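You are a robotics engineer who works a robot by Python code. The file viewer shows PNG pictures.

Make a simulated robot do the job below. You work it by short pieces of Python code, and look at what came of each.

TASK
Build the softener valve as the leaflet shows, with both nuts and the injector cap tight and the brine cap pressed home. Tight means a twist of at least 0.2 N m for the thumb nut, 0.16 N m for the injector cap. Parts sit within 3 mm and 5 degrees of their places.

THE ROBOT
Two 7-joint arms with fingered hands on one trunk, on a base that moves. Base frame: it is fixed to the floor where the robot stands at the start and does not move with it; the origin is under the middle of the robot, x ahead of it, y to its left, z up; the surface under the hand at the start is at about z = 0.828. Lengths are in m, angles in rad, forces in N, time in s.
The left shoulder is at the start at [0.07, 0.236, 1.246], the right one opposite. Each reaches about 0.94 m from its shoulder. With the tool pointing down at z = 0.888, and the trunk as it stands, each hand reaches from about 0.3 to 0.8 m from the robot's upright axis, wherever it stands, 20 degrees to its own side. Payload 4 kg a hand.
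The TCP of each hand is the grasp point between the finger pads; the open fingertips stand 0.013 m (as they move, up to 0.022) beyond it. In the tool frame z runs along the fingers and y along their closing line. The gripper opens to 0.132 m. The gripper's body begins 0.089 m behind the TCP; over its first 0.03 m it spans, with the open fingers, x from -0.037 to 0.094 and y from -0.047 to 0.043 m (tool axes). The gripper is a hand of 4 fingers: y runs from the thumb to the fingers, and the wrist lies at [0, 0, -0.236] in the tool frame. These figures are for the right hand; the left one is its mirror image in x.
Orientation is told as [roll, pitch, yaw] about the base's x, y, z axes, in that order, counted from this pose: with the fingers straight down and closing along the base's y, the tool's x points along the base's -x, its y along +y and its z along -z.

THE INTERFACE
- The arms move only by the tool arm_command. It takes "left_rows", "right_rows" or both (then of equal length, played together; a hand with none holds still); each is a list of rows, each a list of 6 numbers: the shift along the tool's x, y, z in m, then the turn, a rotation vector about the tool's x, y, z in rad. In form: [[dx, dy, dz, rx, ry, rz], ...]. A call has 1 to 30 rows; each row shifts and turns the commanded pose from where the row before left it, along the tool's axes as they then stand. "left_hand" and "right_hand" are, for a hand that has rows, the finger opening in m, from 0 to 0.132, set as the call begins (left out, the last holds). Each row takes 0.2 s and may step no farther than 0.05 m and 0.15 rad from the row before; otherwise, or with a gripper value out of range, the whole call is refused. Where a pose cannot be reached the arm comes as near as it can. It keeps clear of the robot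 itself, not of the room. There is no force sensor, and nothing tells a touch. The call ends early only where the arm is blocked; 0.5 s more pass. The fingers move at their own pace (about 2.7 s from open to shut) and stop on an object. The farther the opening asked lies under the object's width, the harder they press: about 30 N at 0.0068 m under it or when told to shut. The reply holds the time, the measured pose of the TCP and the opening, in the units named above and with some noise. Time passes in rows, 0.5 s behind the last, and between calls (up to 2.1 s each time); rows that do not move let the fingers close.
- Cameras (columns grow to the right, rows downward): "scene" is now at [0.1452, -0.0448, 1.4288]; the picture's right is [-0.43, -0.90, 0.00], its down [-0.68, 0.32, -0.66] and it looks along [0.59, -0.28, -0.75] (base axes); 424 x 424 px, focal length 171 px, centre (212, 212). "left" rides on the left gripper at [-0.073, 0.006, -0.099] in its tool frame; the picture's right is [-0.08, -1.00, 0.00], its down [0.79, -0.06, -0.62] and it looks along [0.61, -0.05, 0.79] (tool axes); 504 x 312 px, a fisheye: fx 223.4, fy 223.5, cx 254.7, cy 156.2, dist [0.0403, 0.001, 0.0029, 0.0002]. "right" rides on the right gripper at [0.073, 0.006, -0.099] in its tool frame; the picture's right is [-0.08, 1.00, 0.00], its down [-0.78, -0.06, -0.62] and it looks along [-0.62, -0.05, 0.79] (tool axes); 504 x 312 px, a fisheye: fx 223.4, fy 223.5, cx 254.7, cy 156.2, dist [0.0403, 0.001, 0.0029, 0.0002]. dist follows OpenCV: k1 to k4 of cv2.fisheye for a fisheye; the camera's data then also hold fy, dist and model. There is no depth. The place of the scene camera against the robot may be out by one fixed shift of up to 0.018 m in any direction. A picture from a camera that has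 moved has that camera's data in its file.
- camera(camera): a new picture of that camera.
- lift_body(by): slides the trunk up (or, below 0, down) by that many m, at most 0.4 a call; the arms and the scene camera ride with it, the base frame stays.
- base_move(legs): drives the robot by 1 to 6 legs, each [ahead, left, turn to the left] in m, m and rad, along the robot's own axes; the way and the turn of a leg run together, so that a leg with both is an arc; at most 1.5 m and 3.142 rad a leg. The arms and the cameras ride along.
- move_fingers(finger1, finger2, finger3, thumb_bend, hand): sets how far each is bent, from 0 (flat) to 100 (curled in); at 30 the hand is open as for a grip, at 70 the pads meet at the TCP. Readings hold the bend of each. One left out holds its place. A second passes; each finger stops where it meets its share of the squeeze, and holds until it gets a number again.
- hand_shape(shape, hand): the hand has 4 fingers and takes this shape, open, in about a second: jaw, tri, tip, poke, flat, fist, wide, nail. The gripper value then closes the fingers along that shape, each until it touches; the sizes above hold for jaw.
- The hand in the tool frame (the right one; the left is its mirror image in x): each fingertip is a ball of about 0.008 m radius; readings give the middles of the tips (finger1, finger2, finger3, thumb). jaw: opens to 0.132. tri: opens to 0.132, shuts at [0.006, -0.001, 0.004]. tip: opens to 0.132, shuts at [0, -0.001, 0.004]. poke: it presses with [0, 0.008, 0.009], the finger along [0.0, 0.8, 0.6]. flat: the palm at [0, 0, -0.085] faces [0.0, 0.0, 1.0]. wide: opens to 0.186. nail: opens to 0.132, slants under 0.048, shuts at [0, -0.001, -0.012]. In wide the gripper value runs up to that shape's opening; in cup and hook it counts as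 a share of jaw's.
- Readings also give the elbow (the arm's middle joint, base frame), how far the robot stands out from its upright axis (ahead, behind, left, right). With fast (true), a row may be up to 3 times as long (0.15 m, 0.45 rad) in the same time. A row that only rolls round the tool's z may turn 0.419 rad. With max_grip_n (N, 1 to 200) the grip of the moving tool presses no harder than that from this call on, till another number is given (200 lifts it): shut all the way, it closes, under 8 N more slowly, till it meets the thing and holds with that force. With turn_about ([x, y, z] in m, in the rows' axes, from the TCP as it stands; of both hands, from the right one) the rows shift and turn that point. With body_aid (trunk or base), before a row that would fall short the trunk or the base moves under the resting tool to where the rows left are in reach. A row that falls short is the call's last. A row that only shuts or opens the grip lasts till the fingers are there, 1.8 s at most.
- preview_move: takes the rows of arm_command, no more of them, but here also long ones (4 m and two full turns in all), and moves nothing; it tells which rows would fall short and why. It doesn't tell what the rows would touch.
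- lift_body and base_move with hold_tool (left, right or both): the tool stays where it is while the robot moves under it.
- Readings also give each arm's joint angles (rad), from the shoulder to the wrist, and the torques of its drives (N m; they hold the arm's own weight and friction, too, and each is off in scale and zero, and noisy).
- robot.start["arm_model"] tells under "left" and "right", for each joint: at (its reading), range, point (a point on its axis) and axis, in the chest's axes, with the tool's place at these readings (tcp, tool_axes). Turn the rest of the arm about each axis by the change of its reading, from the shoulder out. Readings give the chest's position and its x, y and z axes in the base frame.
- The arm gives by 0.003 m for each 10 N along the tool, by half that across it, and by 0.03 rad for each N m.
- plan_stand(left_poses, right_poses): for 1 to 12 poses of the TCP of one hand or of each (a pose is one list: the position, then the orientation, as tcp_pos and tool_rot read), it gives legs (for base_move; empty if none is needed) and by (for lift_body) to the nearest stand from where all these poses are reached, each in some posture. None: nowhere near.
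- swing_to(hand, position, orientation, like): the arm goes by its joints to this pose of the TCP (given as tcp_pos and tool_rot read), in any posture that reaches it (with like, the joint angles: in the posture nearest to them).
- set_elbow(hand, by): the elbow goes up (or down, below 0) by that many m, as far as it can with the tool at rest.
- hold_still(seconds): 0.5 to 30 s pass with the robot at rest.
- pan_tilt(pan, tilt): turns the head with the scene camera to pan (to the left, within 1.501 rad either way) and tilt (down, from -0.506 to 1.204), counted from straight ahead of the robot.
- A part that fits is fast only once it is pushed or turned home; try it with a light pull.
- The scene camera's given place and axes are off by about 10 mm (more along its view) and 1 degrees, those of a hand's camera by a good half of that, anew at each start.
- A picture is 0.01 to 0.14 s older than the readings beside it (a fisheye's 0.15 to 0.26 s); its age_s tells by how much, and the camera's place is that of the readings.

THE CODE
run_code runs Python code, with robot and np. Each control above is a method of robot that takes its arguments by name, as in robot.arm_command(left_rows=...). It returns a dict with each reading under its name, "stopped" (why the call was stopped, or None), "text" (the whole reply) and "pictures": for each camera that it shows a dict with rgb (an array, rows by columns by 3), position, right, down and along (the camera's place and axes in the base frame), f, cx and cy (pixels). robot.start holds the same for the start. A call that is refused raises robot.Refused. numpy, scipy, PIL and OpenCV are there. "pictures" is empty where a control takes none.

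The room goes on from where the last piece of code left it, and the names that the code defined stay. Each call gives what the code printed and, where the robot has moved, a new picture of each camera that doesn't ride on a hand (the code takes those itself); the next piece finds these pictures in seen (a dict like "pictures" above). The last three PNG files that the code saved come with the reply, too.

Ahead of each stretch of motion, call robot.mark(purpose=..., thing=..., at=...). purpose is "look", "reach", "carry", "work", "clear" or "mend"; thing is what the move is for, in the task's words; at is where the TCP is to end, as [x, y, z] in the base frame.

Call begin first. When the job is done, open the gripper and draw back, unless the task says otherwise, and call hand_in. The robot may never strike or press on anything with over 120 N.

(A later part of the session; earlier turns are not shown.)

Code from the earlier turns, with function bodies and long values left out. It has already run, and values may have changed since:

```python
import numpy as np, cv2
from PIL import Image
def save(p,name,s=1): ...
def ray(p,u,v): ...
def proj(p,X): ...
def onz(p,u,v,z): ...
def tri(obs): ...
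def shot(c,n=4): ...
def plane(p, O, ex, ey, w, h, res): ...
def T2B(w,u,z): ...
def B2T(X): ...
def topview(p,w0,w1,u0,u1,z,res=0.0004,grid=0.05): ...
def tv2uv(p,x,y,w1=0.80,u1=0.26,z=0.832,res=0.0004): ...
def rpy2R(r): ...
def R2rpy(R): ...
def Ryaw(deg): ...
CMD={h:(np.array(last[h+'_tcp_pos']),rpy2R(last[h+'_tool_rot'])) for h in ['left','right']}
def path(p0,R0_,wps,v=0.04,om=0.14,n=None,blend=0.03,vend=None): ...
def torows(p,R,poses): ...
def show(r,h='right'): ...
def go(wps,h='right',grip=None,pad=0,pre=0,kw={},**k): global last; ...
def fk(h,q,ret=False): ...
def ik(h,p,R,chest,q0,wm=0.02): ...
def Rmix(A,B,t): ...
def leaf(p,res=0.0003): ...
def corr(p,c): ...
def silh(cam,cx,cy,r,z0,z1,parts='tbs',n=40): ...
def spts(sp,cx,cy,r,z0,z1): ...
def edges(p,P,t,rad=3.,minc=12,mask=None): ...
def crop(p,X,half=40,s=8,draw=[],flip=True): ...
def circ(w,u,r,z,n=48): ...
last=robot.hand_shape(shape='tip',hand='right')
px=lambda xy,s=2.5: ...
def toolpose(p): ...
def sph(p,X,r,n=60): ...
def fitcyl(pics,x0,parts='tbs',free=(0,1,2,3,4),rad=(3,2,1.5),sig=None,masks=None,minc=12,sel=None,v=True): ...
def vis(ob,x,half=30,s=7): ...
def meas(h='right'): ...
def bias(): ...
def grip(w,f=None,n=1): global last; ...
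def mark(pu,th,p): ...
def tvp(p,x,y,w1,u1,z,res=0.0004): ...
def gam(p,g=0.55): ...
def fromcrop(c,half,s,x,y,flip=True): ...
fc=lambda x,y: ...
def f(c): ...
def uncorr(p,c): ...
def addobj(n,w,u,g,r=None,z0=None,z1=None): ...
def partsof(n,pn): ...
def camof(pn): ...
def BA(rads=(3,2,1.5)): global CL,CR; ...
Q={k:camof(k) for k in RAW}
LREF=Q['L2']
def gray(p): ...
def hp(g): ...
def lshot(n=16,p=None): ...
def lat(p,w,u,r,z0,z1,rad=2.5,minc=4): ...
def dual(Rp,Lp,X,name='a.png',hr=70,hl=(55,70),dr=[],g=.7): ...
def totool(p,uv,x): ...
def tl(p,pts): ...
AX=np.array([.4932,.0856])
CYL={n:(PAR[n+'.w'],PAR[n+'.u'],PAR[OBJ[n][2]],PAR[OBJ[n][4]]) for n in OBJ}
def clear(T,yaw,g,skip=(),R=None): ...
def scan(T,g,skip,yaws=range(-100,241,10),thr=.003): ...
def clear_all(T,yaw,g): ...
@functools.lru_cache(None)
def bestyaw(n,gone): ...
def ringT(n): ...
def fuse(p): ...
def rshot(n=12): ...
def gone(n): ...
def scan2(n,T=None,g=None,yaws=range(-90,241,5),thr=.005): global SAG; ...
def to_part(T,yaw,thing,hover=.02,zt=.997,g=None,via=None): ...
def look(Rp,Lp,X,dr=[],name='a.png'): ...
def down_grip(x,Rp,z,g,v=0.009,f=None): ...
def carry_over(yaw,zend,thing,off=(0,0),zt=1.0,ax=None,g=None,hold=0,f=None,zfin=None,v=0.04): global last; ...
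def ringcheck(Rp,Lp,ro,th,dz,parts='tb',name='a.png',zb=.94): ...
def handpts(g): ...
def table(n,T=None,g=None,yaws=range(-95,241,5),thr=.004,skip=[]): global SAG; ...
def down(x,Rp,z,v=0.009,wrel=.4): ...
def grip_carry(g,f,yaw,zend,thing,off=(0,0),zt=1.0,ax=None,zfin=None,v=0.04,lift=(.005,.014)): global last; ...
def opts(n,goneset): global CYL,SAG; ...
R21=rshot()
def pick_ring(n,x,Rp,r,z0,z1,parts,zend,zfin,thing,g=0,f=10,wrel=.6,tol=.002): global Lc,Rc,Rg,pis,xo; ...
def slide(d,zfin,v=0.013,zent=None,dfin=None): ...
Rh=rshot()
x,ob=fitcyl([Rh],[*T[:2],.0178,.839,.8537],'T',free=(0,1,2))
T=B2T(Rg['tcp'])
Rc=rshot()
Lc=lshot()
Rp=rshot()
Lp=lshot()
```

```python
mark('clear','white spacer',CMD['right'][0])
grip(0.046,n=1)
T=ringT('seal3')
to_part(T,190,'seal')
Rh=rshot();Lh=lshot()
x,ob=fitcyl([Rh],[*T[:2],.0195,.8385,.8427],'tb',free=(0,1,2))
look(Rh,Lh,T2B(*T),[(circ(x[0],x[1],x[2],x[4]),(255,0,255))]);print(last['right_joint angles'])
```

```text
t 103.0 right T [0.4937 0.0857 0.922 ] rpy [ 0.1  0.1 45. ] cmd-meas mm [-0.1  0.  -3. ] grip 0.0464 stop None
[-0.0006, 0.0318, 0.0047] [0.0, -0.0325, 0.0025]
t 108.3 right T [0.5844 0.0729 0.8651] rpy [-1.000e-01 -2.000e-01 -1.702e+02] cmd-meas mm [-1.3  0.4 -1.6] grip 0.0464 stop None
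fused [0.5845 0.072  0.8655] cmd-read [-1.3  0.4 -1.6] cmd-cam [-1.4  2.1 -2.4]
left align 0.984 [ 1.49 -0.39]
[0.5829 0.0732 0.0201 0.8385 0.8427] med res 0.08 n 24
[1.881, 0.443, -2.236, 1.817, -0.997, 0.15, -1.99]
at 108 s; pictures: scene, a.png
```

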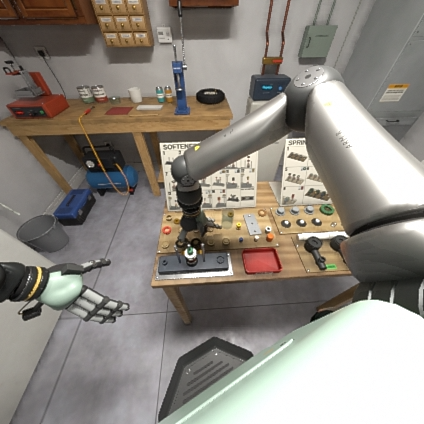

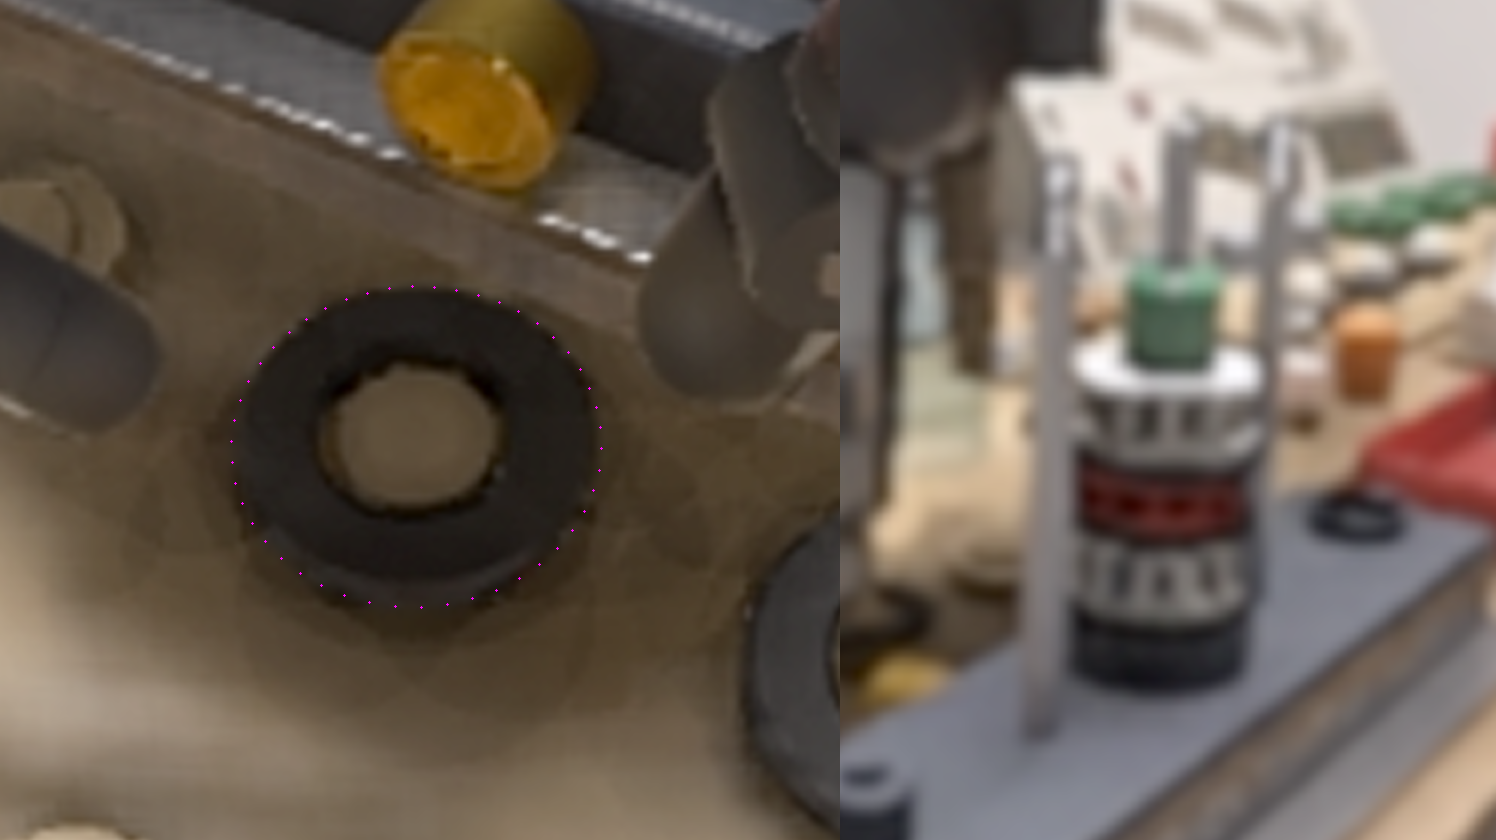

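```python
x,ob=fitcyl([Rh],[*T[:2],.0195,.8385,.8427],'t',free=(0,1),minc=6)
x[:2]=(x[:2]+T[:2])/2
down(x,Rh,.8455,wrel=.55)
Rg=rshot();T=B2T(Rg['tcp'])
x,ob=fitcyl([Rg],[*x[:2],.0195,.8385,.8427],'t',free=(0,1),minc=6)
print('off',((x[:2]-T[:2])*1e3).round(1))
Image.fromarray(crop(gam(Rg),Rg['tcp'],70,6,[(circ(x[0],x[1],x[2],x[4]),(255,0,255))])).save('b.png')
if np.hypot(*(x[:2]-T[:2]))<.002 and abs(T[2]-.8457)<.0017:
    o=Rg['R'].T@T2B(*(x[:2]-T[:2]),0)
    grip_carry(0,10,45,.955,'seal',zfin=.929,ax=AX+[0,.0006],off=(o[0]*.7,0));gone('seal3')
    Rc=rshot();Lc=lshot()
    xo,pis=ringcheck(Rc,Lc,.0195,.0042,.8427-T[2])
```

```text
[0.5822 0.073  0.0195 0.8385 0.8427] med res 0.24 n 23
t 109.3 right T [0.5817 0.0733 0.8454] rpy [   0.    -0.2 -170.2] cmd-meas mm [ 0.2  0.6 -1.9] grip 0.0464 stop None
fused [0.5818 0.0728 0.8455] cmd-read [ 0.2  0.6 -1.9] cmd-cam [ 0.1  1.4 -2.2]
[0.5827 0.0738 0.0195 0.8385 0.8427] med res 0.18 n 24
off [1. 1.]
27 rows
t 115.7 right T [0.4939 0.0881 0.9548] rpy [-0.1  0.2 45.2] cmd-meas mm [ 0.5 -1.2 -1.8] grip 0.0361 stop None
fused [0.4938 0.0882 0.9544] cmd-read [ 0.5 -1.2 -1.8] cmd-cam [ 0.6 -1.4 -0.9]
left align 0.923 [ 1.15 -0.51]
[0.4947 0.0884 0.0194 0.9473 0.9515] med res 0.24 n 38
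barrel L 0.1 stem L 0.6 stem R 1.0 piston [0.4927 0.0868] ring-piston mm [2.  1.6] lat R -1.3 lat L 2.6
at 116 s; pictures: scene, b.png, a.png
```

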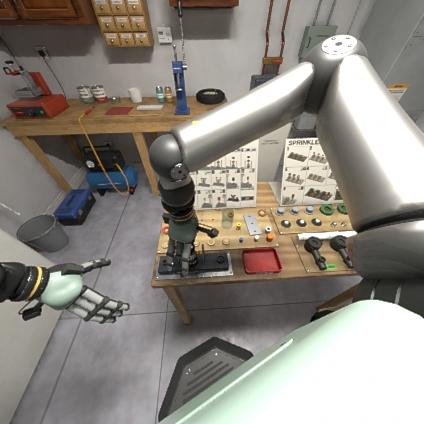

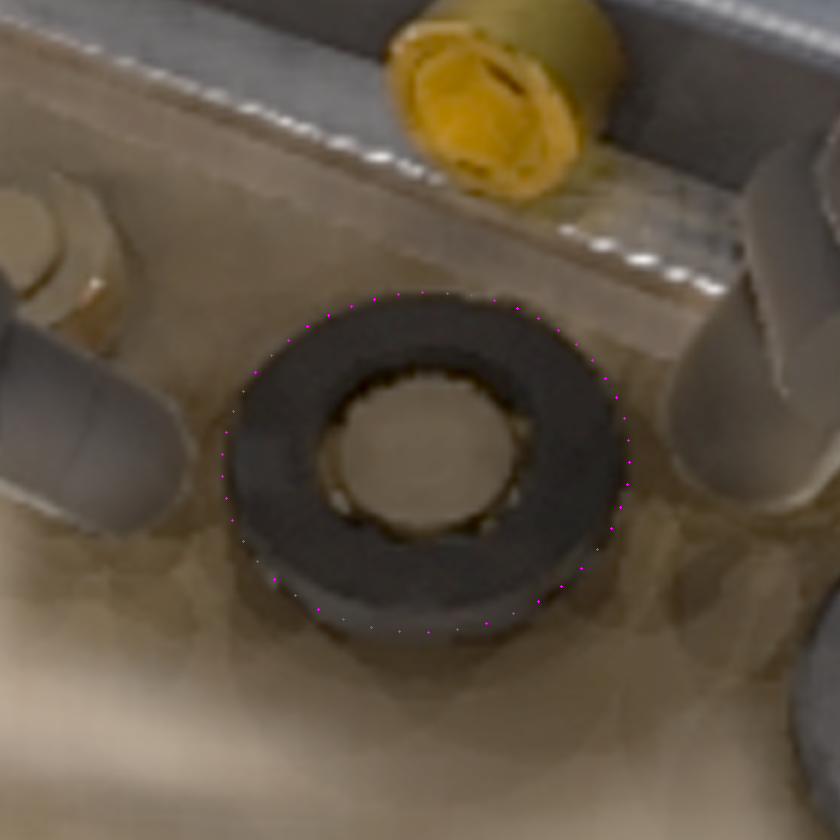

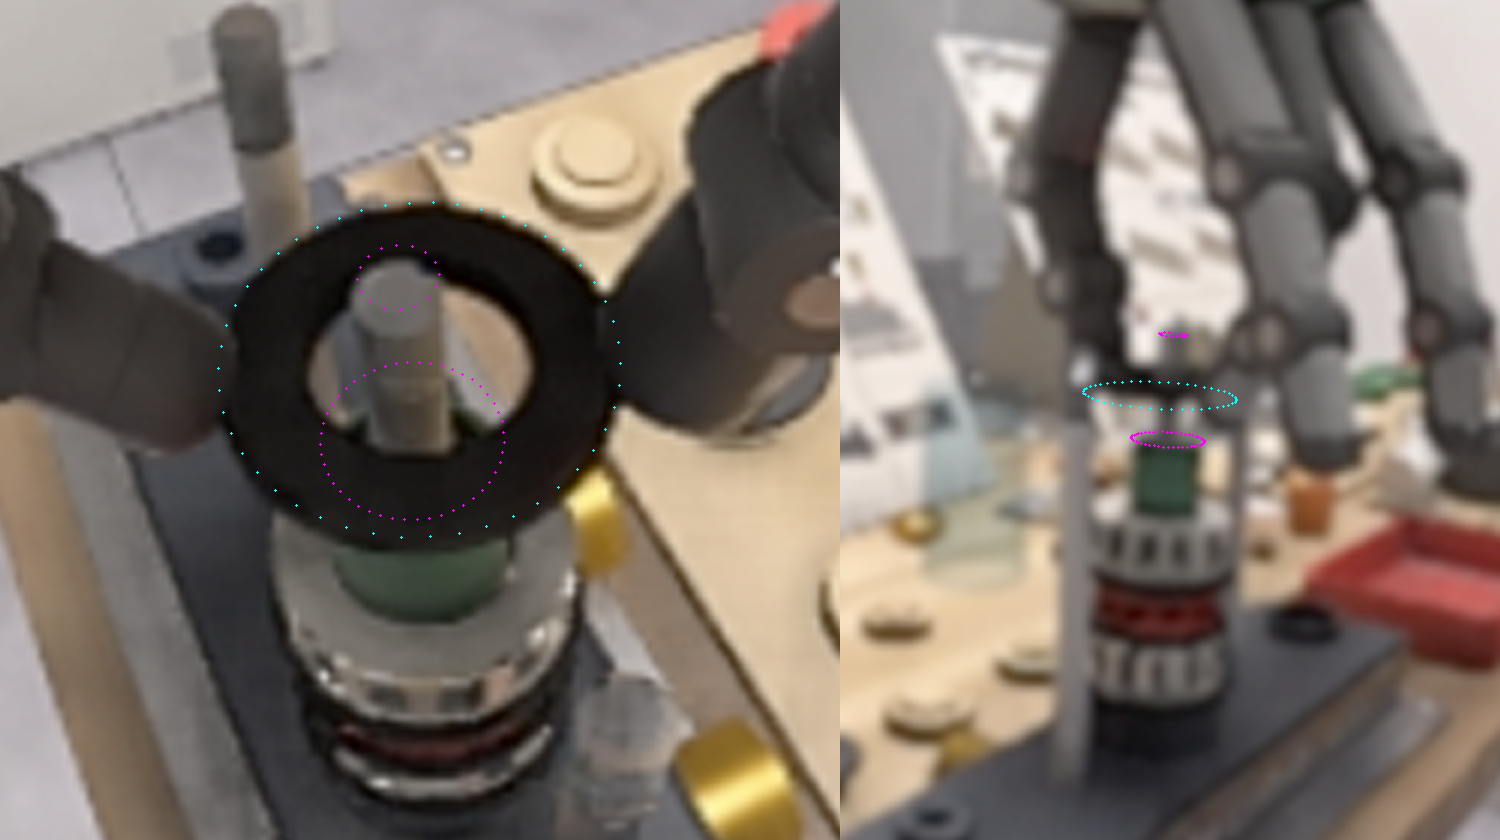

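```python
slide((-.0011,-.0012),.9292,v=.009,dfin=(0.0003,0))
Rp=rshot();Lp=lshot()
dual(Rp,Lp,T2B(*AX,.925),'b.png',dr=[(circ(*AX,.0094,.94),(255,0,255))])
CYL['stack']=(*AX,.0195,.925)
table('red1',thr=.007,yaws=range(0,100,5))
```

```text
t 117.1 right T [0.4932 0.0879 0.9287] rpy [-0.1  0.2 44.8] cmd-meas mm [ 0.3 -2.2 -1.5] grip 0.0361 stop None
fused [0.4929 0.0872 0.9286] cmd-read [ 0.3 -2.2 -1.5] cmd-cam [ 1.  -0.8 -1.3]
left align 0.918 [ 1.39 -0.61]
red1 0:10 white1/10 white1 | 5:11 nutL/11 nutL | 10:10 nutL/10 nutL | 15:8 nutL/8 nutL | 40:7 nutL/0 seal1 | 45:9 nutL/-3 seal1 | 50:10 nutL/-4 seal1 | 55:11 seal1/-4 seal1 | 60:10 seal1/-1 seal1 | 65:10 seal1/3 seal1 | 70:10 seal1/2 seal1 | 75:10 seal1/-2 seal1 | 80:11 seal1/-6 seal2 | 85:9 seal2/-7 seal2 | 90:8 seal2/-7 seal2 | 95:8 seal2/-7 seal2
at 117 s; pictures: scene, b.png
```

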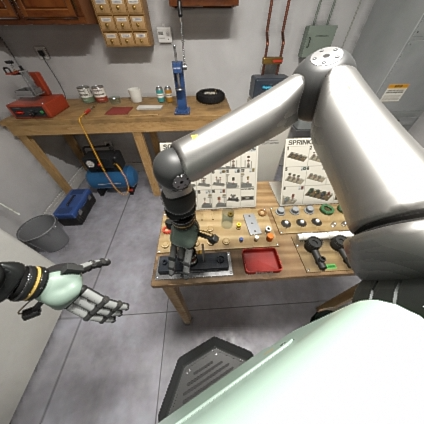

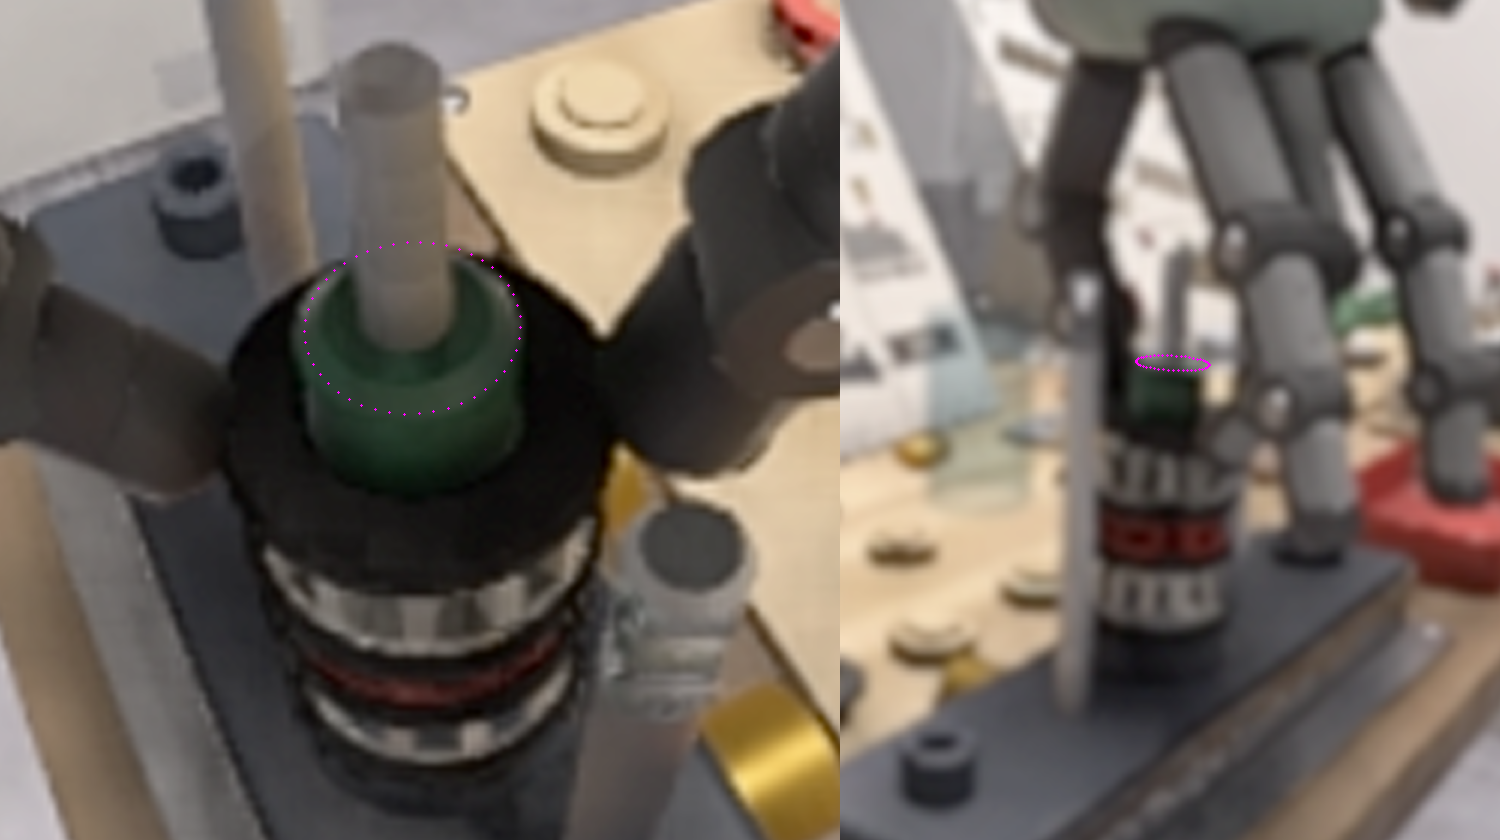

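```python
mark('clear','seal',CMD['right'][0])
grip(0.044,n=1)
T=ringT('red1')
to_part(T,60,'red spacer')
Rh=rshot();Lh=lshot()
x,ob=fitcyl([Rh],[*T[:2],.0177,.839,.847],'T',free=(0,1,2),sig=[.003,.003,.0003,1,1])
look(Rh,Lh,T2B(*T),[(circ(x[0],x[1],x[2],x[4]),(255,0,255))]);Rh_red1=Rh
```

```text
t 118.4 right T [0.4935 0.0877 0.9291] rpy [-0.1  0.2 44.8] cmd-meas mm [ 0.1 -2.1 -1.9] grip 0.0434 stop None
[0.0002, 0.029, 0.0049] [-0.0002, -0.0313, 0.0026]
t 121.1 right T [0.6505 0.1926 0.8667] rpy [-0.1  0.1 60. ] cmd-meas mm [ 0.6 -0.  -0.7] grip 0.0441 stop None
fused [0.6503 0.1925 0.8665] cmd-read [ 0.6 -0.  -0.7] cmd-cam [ 1.1  0.1 -0.4]
left align 0.966 [ 1.43 -0.49]
[0.65   0.1932 0.0176 0.839  0.847 ] med res 0.16 n 42
at 121 s; pictures: scene, a.png
```

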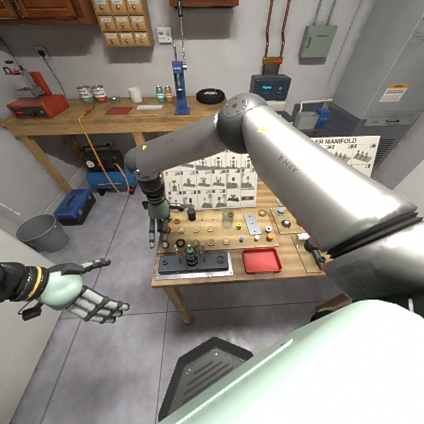

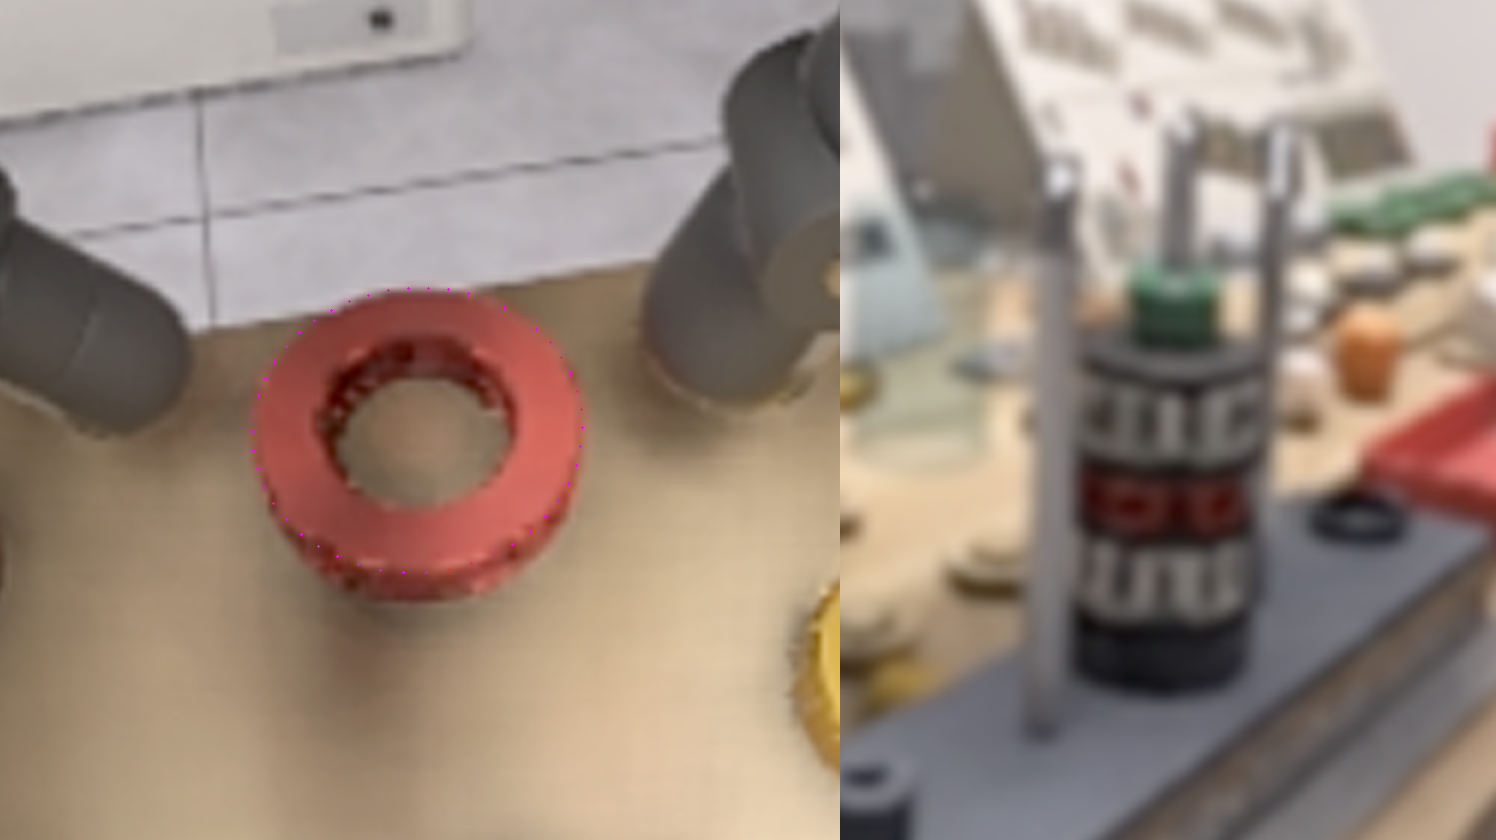

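```python
pick_ring('red1',x,Rh,.0177,.839,.847,'T',.956,.935,'red spacer',f=12,wrel=.3)
```

```text
t 122.3 right T [0.6505 0.1945 0.8487] rpy [ 0.   0.2 60. ] cmd-meas mm [ 0.3 -1.4 -2.1] grip 0.0441 stop None
fused [0.6502 0.1937 0.8487] cmd-read [ 0.3 -1.4 -2.1] cmd-cam [ 1.   0.2 -2.1]
[0.6497 0.1936 0.0178 0.839  0.847 ] med res 0.27 n 42
off [-0.4 -0.1]
14 rows
t 126.0 right T [0.4911 0.0849 0.9563] rpy [ 0.2  0.1 44.9] cmd-meas mm [ 3.   0.5 -2.3] grip 0.0314 stop None
fused [0.4916 0.0848 0.9564] cmd-read [ 3.   0.5 -2.3] cmd-cam [ 1.9  0.7 -2.5]
left align 0.926 [ 1.03 -0.52]
[0.492  0.0851 0.0179 0.9467 0.9547] med res 0.23 n 37
barrel L -0.2 stem L 0.7 stem R 1.9 piston [0.4921 0.0872] ring-piston mm [-0.1 -2.1] lat R -0.7 lat L -1.1
at 126 s; pictures: scene, a.png
```

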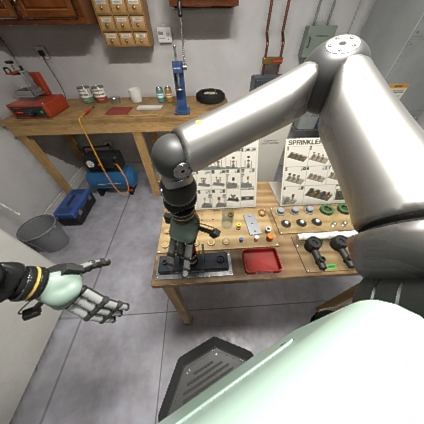

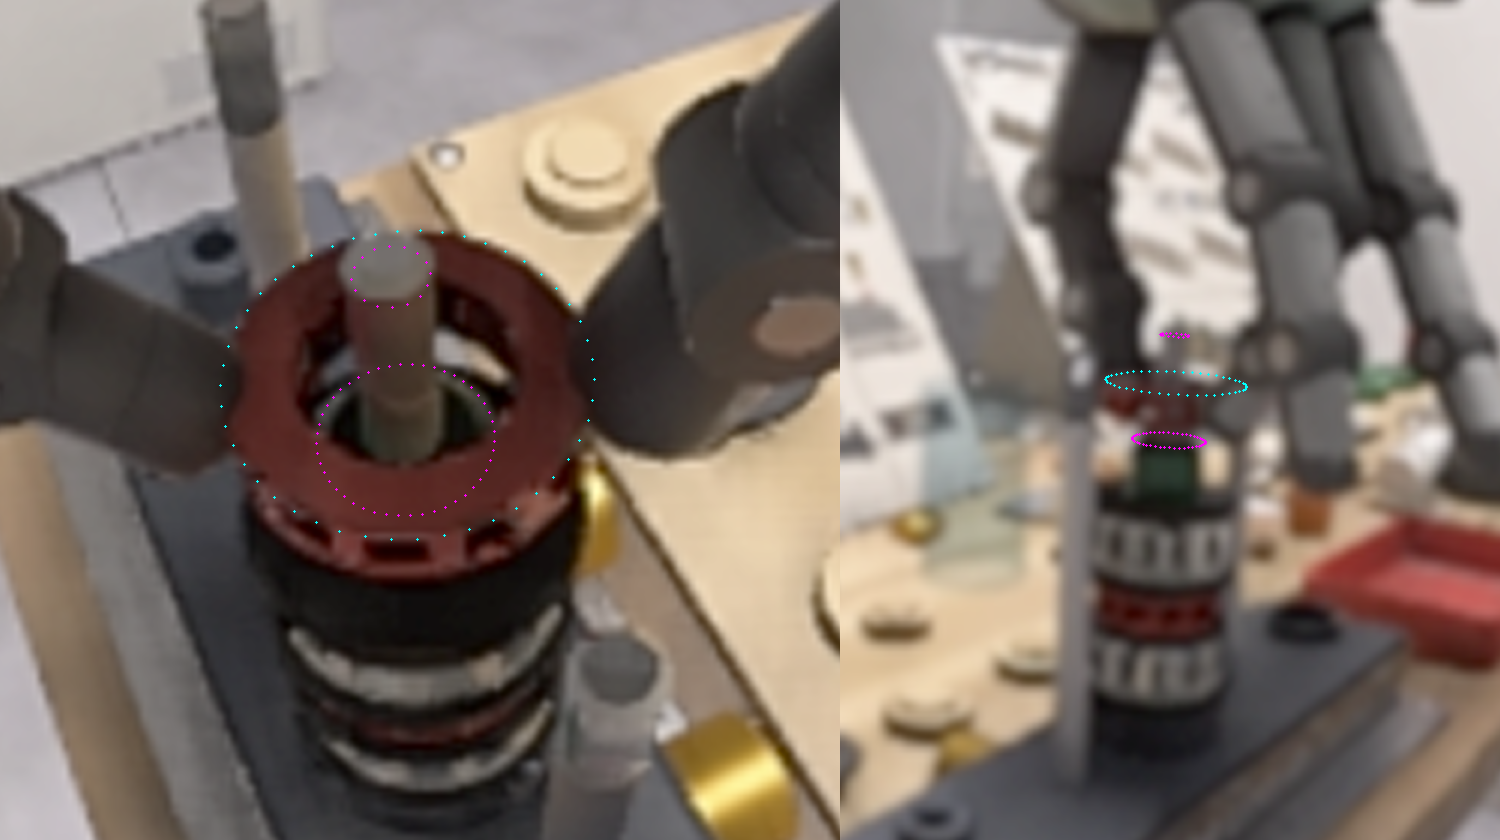

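```python
slide((-.0004,.0011),.9357,v=.008,dfin=(0,-.0002))
Rp=rshot();Lp=lshot()
dual(Rp,Lp,T2B(*AX,.925),'b.png',dr=[(circ(*AX,.0094,.94),(255,0,255))])
CYL['stack']=(*AX,.0195,.933)
table('seal2',thr=.005)
```

```text
t 127.3 right T [0.4929 0.0877 0.9357] rpy [ 0.2  0.1 44.9] cmd-meas mm [ 0.8 -1.3 -2. ] grip 0.0314 stop None
fused [0.4929 0.0875 0.9363] cmd-read [ 0.8 -1.3 -2. ] cmd-cam [ 0.6 -0.9 -3.1]
left align 0.928 [ 1.44 -0.6 ]
seal2 -65:5 pipe1/-7 red1 | -60:7 red1/-8 red1 | -55:7 red1/-8 red1 | -50:7 red1/-8 red1 | -45:8 seal3/-7 red1 | -40:6 seal1/0 red1 | 175:6 seal3/-2 white2 | 180:8 seal1/-8 white2 | 185:7 white2/-8 white2 | 190:7 white2/-8 white2 | 195:7 white2/-8 white2 | 200:8 white2/-5 white2 | 205:10 white2/-0 white2 | 210:7 white2/-7 white2 | 215:7 white2/-8 white2 | 220:7 white2/-8 white2 | 225:7 white2/-8 white2 | 230:7 pipe1/-6 white2
at 127 s; pictures: scene, b.png
```

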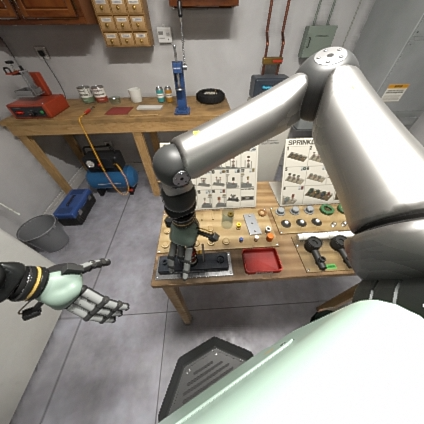

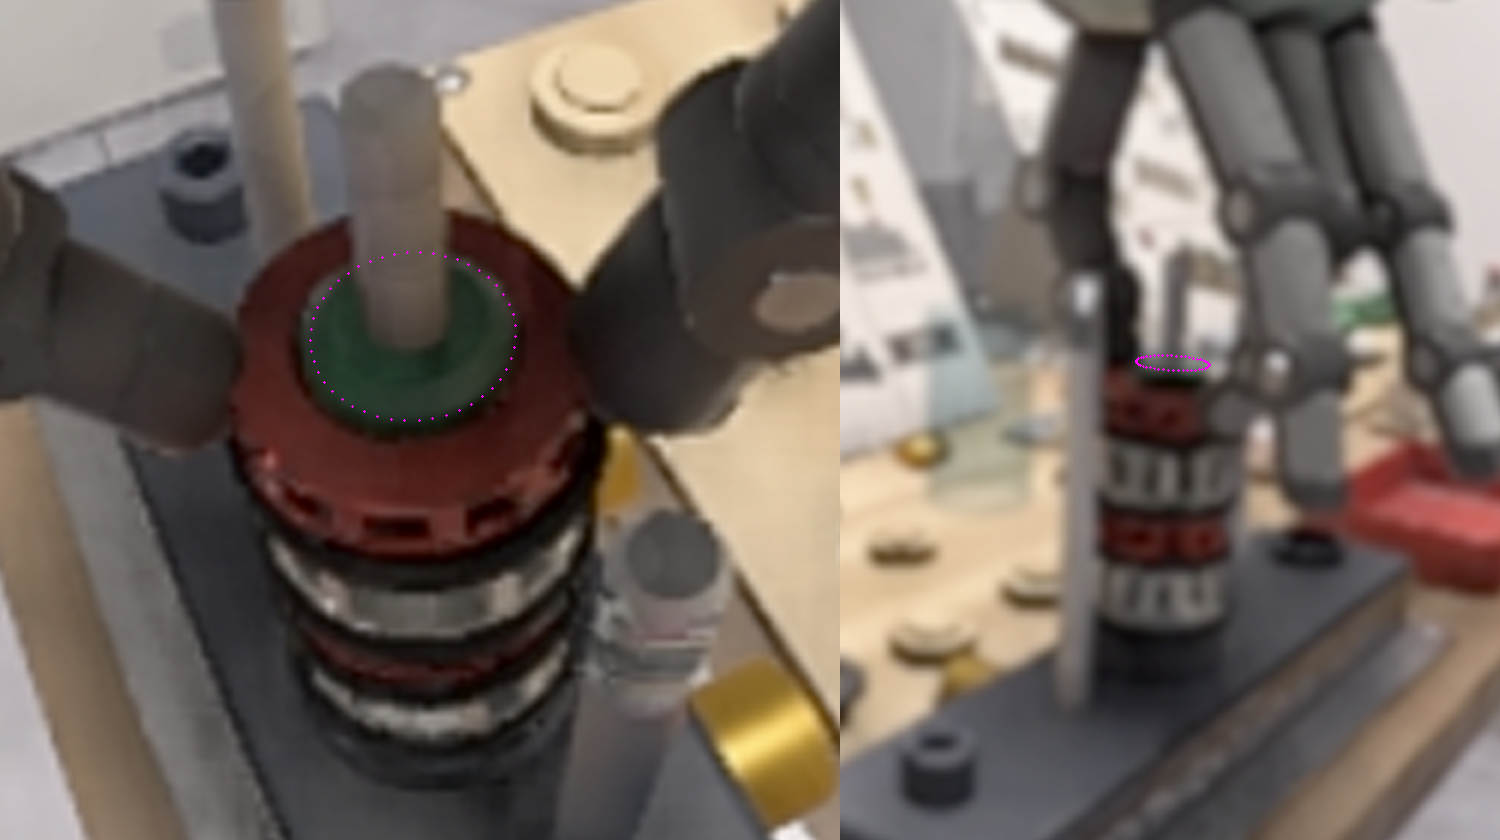

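```python
mark('clear','red spacer',CMD['right'][0])
grip(0.046,n=1)
T=ringT('seal2')
to_part(T,-49,'seal')
Rh=rshot();Lh=lshot()
x,ob=fitcyl([Rh],[*T[:2],.0195,.8385,.8427],'t',free=(0,1),minc=6)
look(Rh,Lh,T2B(*T),[(circ(x[0],x[1],x[2],x[4]),(255,0,255))])
```

```text
t 129.0 right T [0.4929 0.0877 0.9357] rpy [ 0.2  0.1 44.9] cmd-meas mm [ 0.8 -1.3 -2. ] grip 0.0466 stop None
[-0.0004, 0.0306, 0.0049] [0.0002, -0.0322, 0.004]
t 133.0 right T [0.5827 0.1322 0.8632] rpy [  0.    0.1 -49. ] cmd-meas mm [1.5 1.5 0.3] grip 0.0467 stop None
fused [0.5829 0.1321 0.8635] cmd-read [1.5 1.5 0.3] cmd-cam [ 1.   1.7 -0.2]
left align 0.968 [ 1.48 -0.57]
[0.5829 0.133  0.0195 0.8385 0.8427] med res 0.1 n 25
at 133 s; pictures: scene, a.png
```

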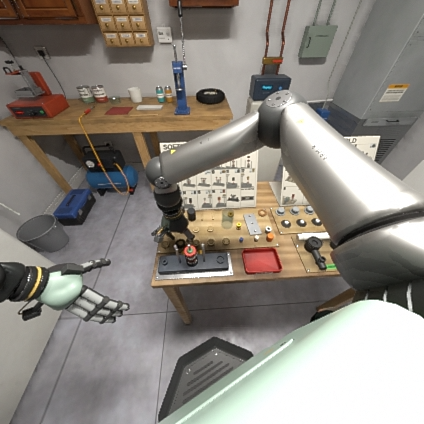

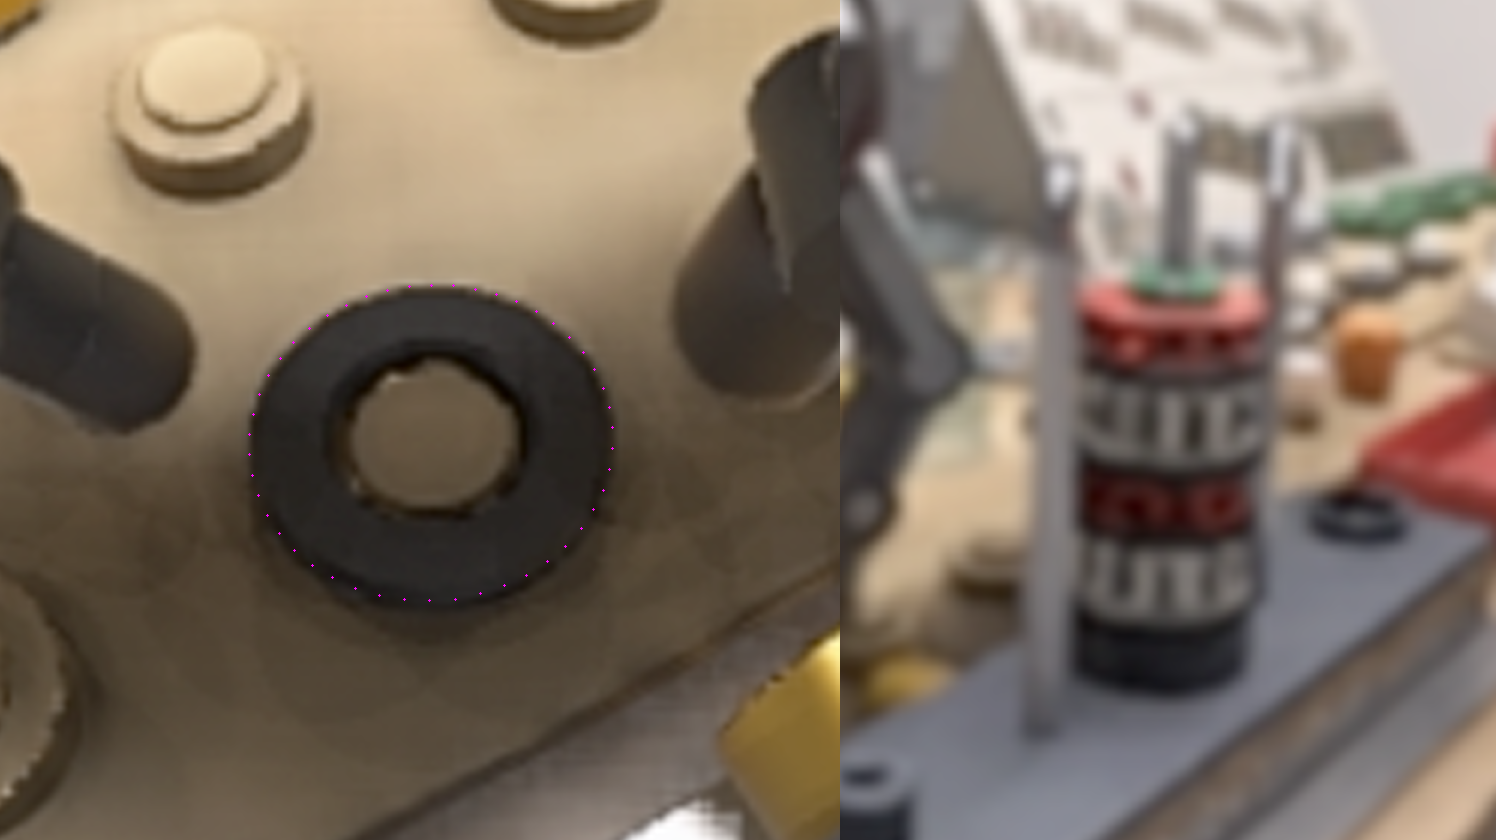

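```python
pick_ring('seal2',x,Rh,.0195,.8385,.8427,'t',.955,.941,'seal',wrel=.3)
```

```text
t 134.1 right T [0.5837 0.1346 0.8475] rpy [  0.1   0.1 -49. ] cmd-meas mm [ 0.2 -1.2 -3.2] grip 0.0467 stop None
fused [0.5843 0.1338 0.8465] cmd-read [ 0.2 -1.2 -3.2] cmd-cam [-1.1  0.3 -1.3]
[0.5833 0.1337 0.0197 0.8385 0.8427] med res 0.06 n 24
off [-1.  -0.1]
21 rows
t 139.6 right T [0.4919 0.0862 0.9531] rpy [ 0.1  0.1 44.7] cmd-meas mm [ 2.4 -0.3 -0.1] grip 0.0349 stop None
fused [0.4927 0.0864 0.9535] cmd-read [ 2.4 -0.3 -0.1] cmd-cam [ 0.7 -0.6 -0.9]
left align 0.914 [ 1.19 -0.57]
[0.4928 0.0869 0.0194 0.9455 0.9497] med res 0.15 n 22
barrel L 2.2 stem L 0.2 stem R 1.3 piston [0.4936 0.0895] ring-piston mm [-0.8 -2.6] lat R -0.3 lat L -1.9
at 140 s; pictures: scene, a.png
```

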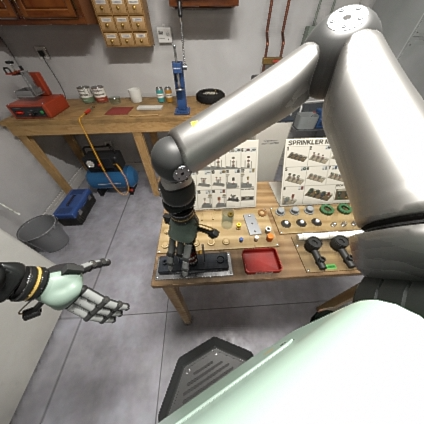

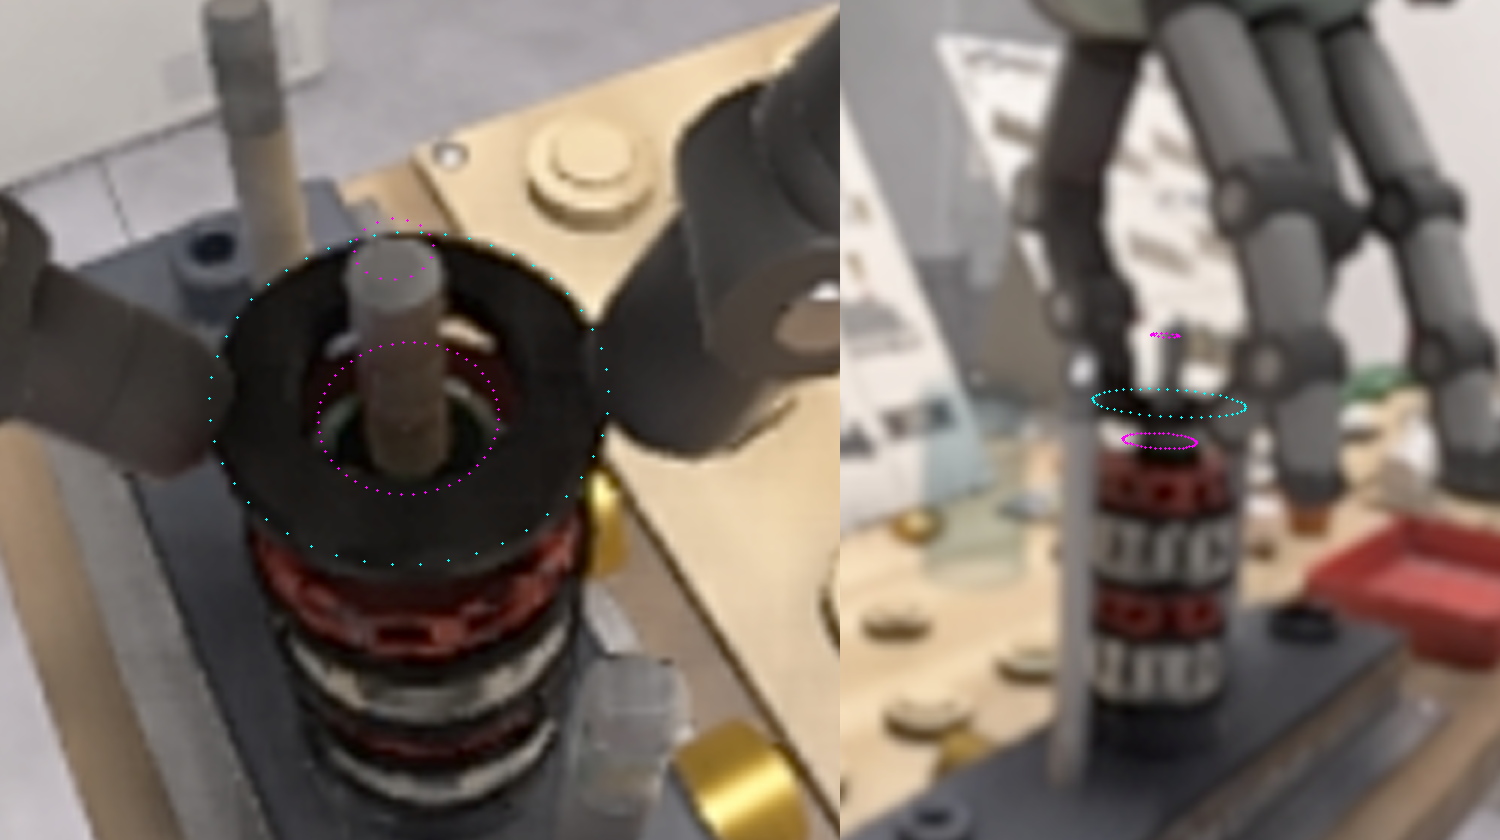

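```python
slide((-.0004,-.0003),.9418,v=.006,dfin=(0,0))
Rp=rshot();Lp=lshot()
dual(Rp,Lp,T2B(*AX,.925),'b.png',dr=[(circ(*AX,.0094,.94),(255,0,255))])
xs,ob=fitcyl([Q['R0'],Q['R1'],Q['R2'],Q['R6'],LREF],[.662,-.061,.0235,.831,.917],'tbs',minc=5,rad=(3,2,1.5))
Image.fromarray(vis(ob[:4],xs,42,4)).save('a.png')
Image.fromarray(crop(R21,(252,45),(140,60),5)).save('c.png')
```

```text
t 140.7 right T [0.4935 0.0859 0.9413] rpy [ 0.1  0.1 44.7] cmd-meas mm [ 0.4 -0.3 -1.5] grip 0.035 stop None
fused [0.493  0.0862 0.9418] cmd-read [ 0.4 -0.3 -1.5] cmd-cam [ 1.3 -0.8 -2.4]
left align 0.913 [ 1.35 -0.59]
[ 0.6654 -0.0627  0.0243  0.8309  0.9142] med res 0.24 n 386
at 141 s; pictures: scene, b.png, a.png, c.png
```

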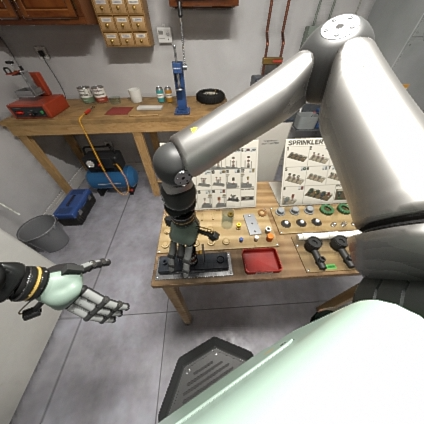

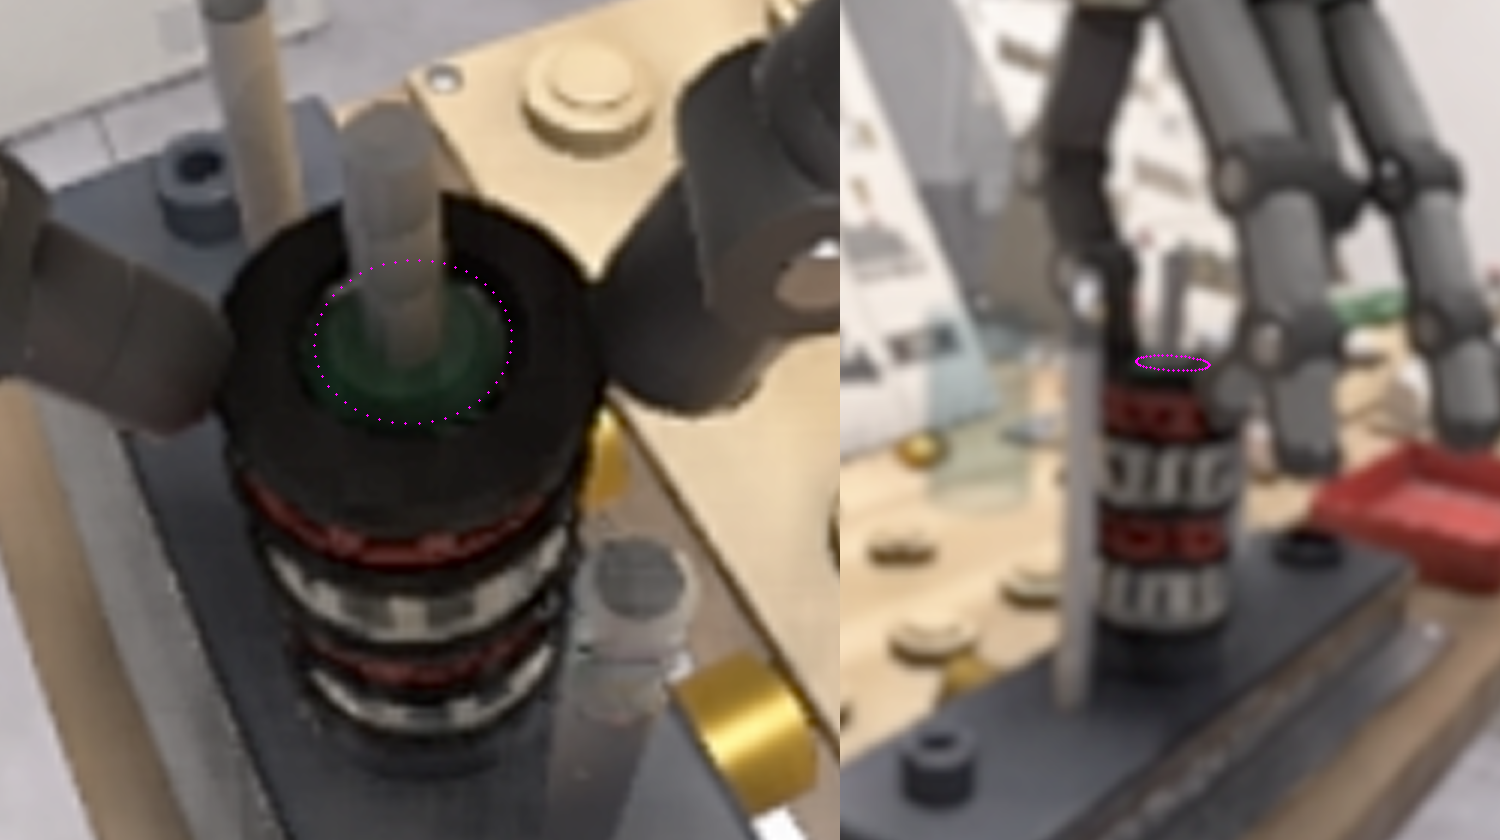

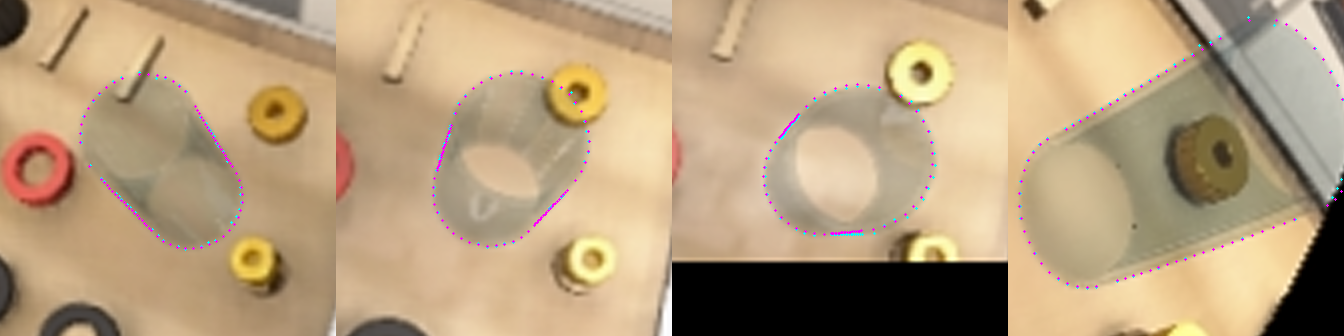

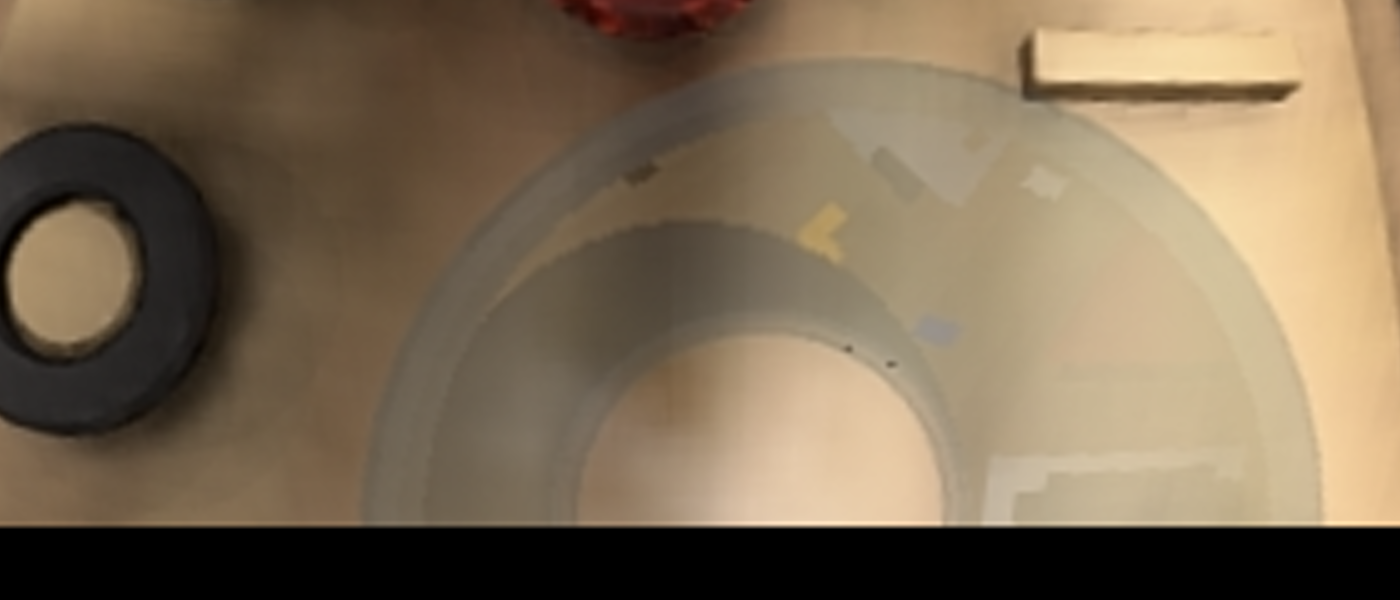

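```python
CYL['stack']=(*AX,.0195,.938);CYL['sleeve']=(*xs[:2],.024,.914)
mark('clear','seal',CMD['right'][0])
grip(0.060,n=1)
T=np.array([*xs[:2],.910])
print(clear(T,45,.06,['sleeve']))
to_part(T,45,'sleeve',hover=.025)
Rh=rshot();Lh=lshot()
x,ob=fitcyl([Rh],[*T[:2],.0241,.831,.9142],'tbs',free=(0,1,2,4),minc=5,sig=[.003,.003,.0003,1,.001])
look(Rh,Lh,T2B(T[0],T[1],.89),[(circ(x[0],x[1],x[2],x[4]),(255,0,255)),(circ(x[0],x[1],x[2],x[3]),(255,0,255)),(circ(x[0],x[1],.021,x[4]),(0,255,255))]);Rh_sl=Rh;Lstack=Lh
```

```text
t 142.4 right T [0.4923 0.0861 0.9418] rpy [ 0.1  0.1 44.7] cmd-meas mm [ 1.5 -0.4 -2. ] grip 0.0595 stop None
[-0.0002, 0.0375, 0.0045] [0.0001, -0.0391, 0.003]
(np.float64(0.05034483206041324), 'nutR')
t 145.4 right T [ 0.6655 -0.0625  0.9334] rpy [ 0.1  0.1 44.7] cmd-meas mm [ 0.7 -0.4 -0.4] grip 0.0596 stop None
fused [ 0.6658 -0.0621  0.9337] cmd-read [ 0.7 -0.4 -0.4] cmd-cam [ 0.  -1.2 -1. ]
left align 0.978 [ 1.62 -0.78]
[ 0.6652 -0.0621  0.0243  0.831   0.9145] med res 0.19 n 75
at 145 s; pictures: scene, a.png
```

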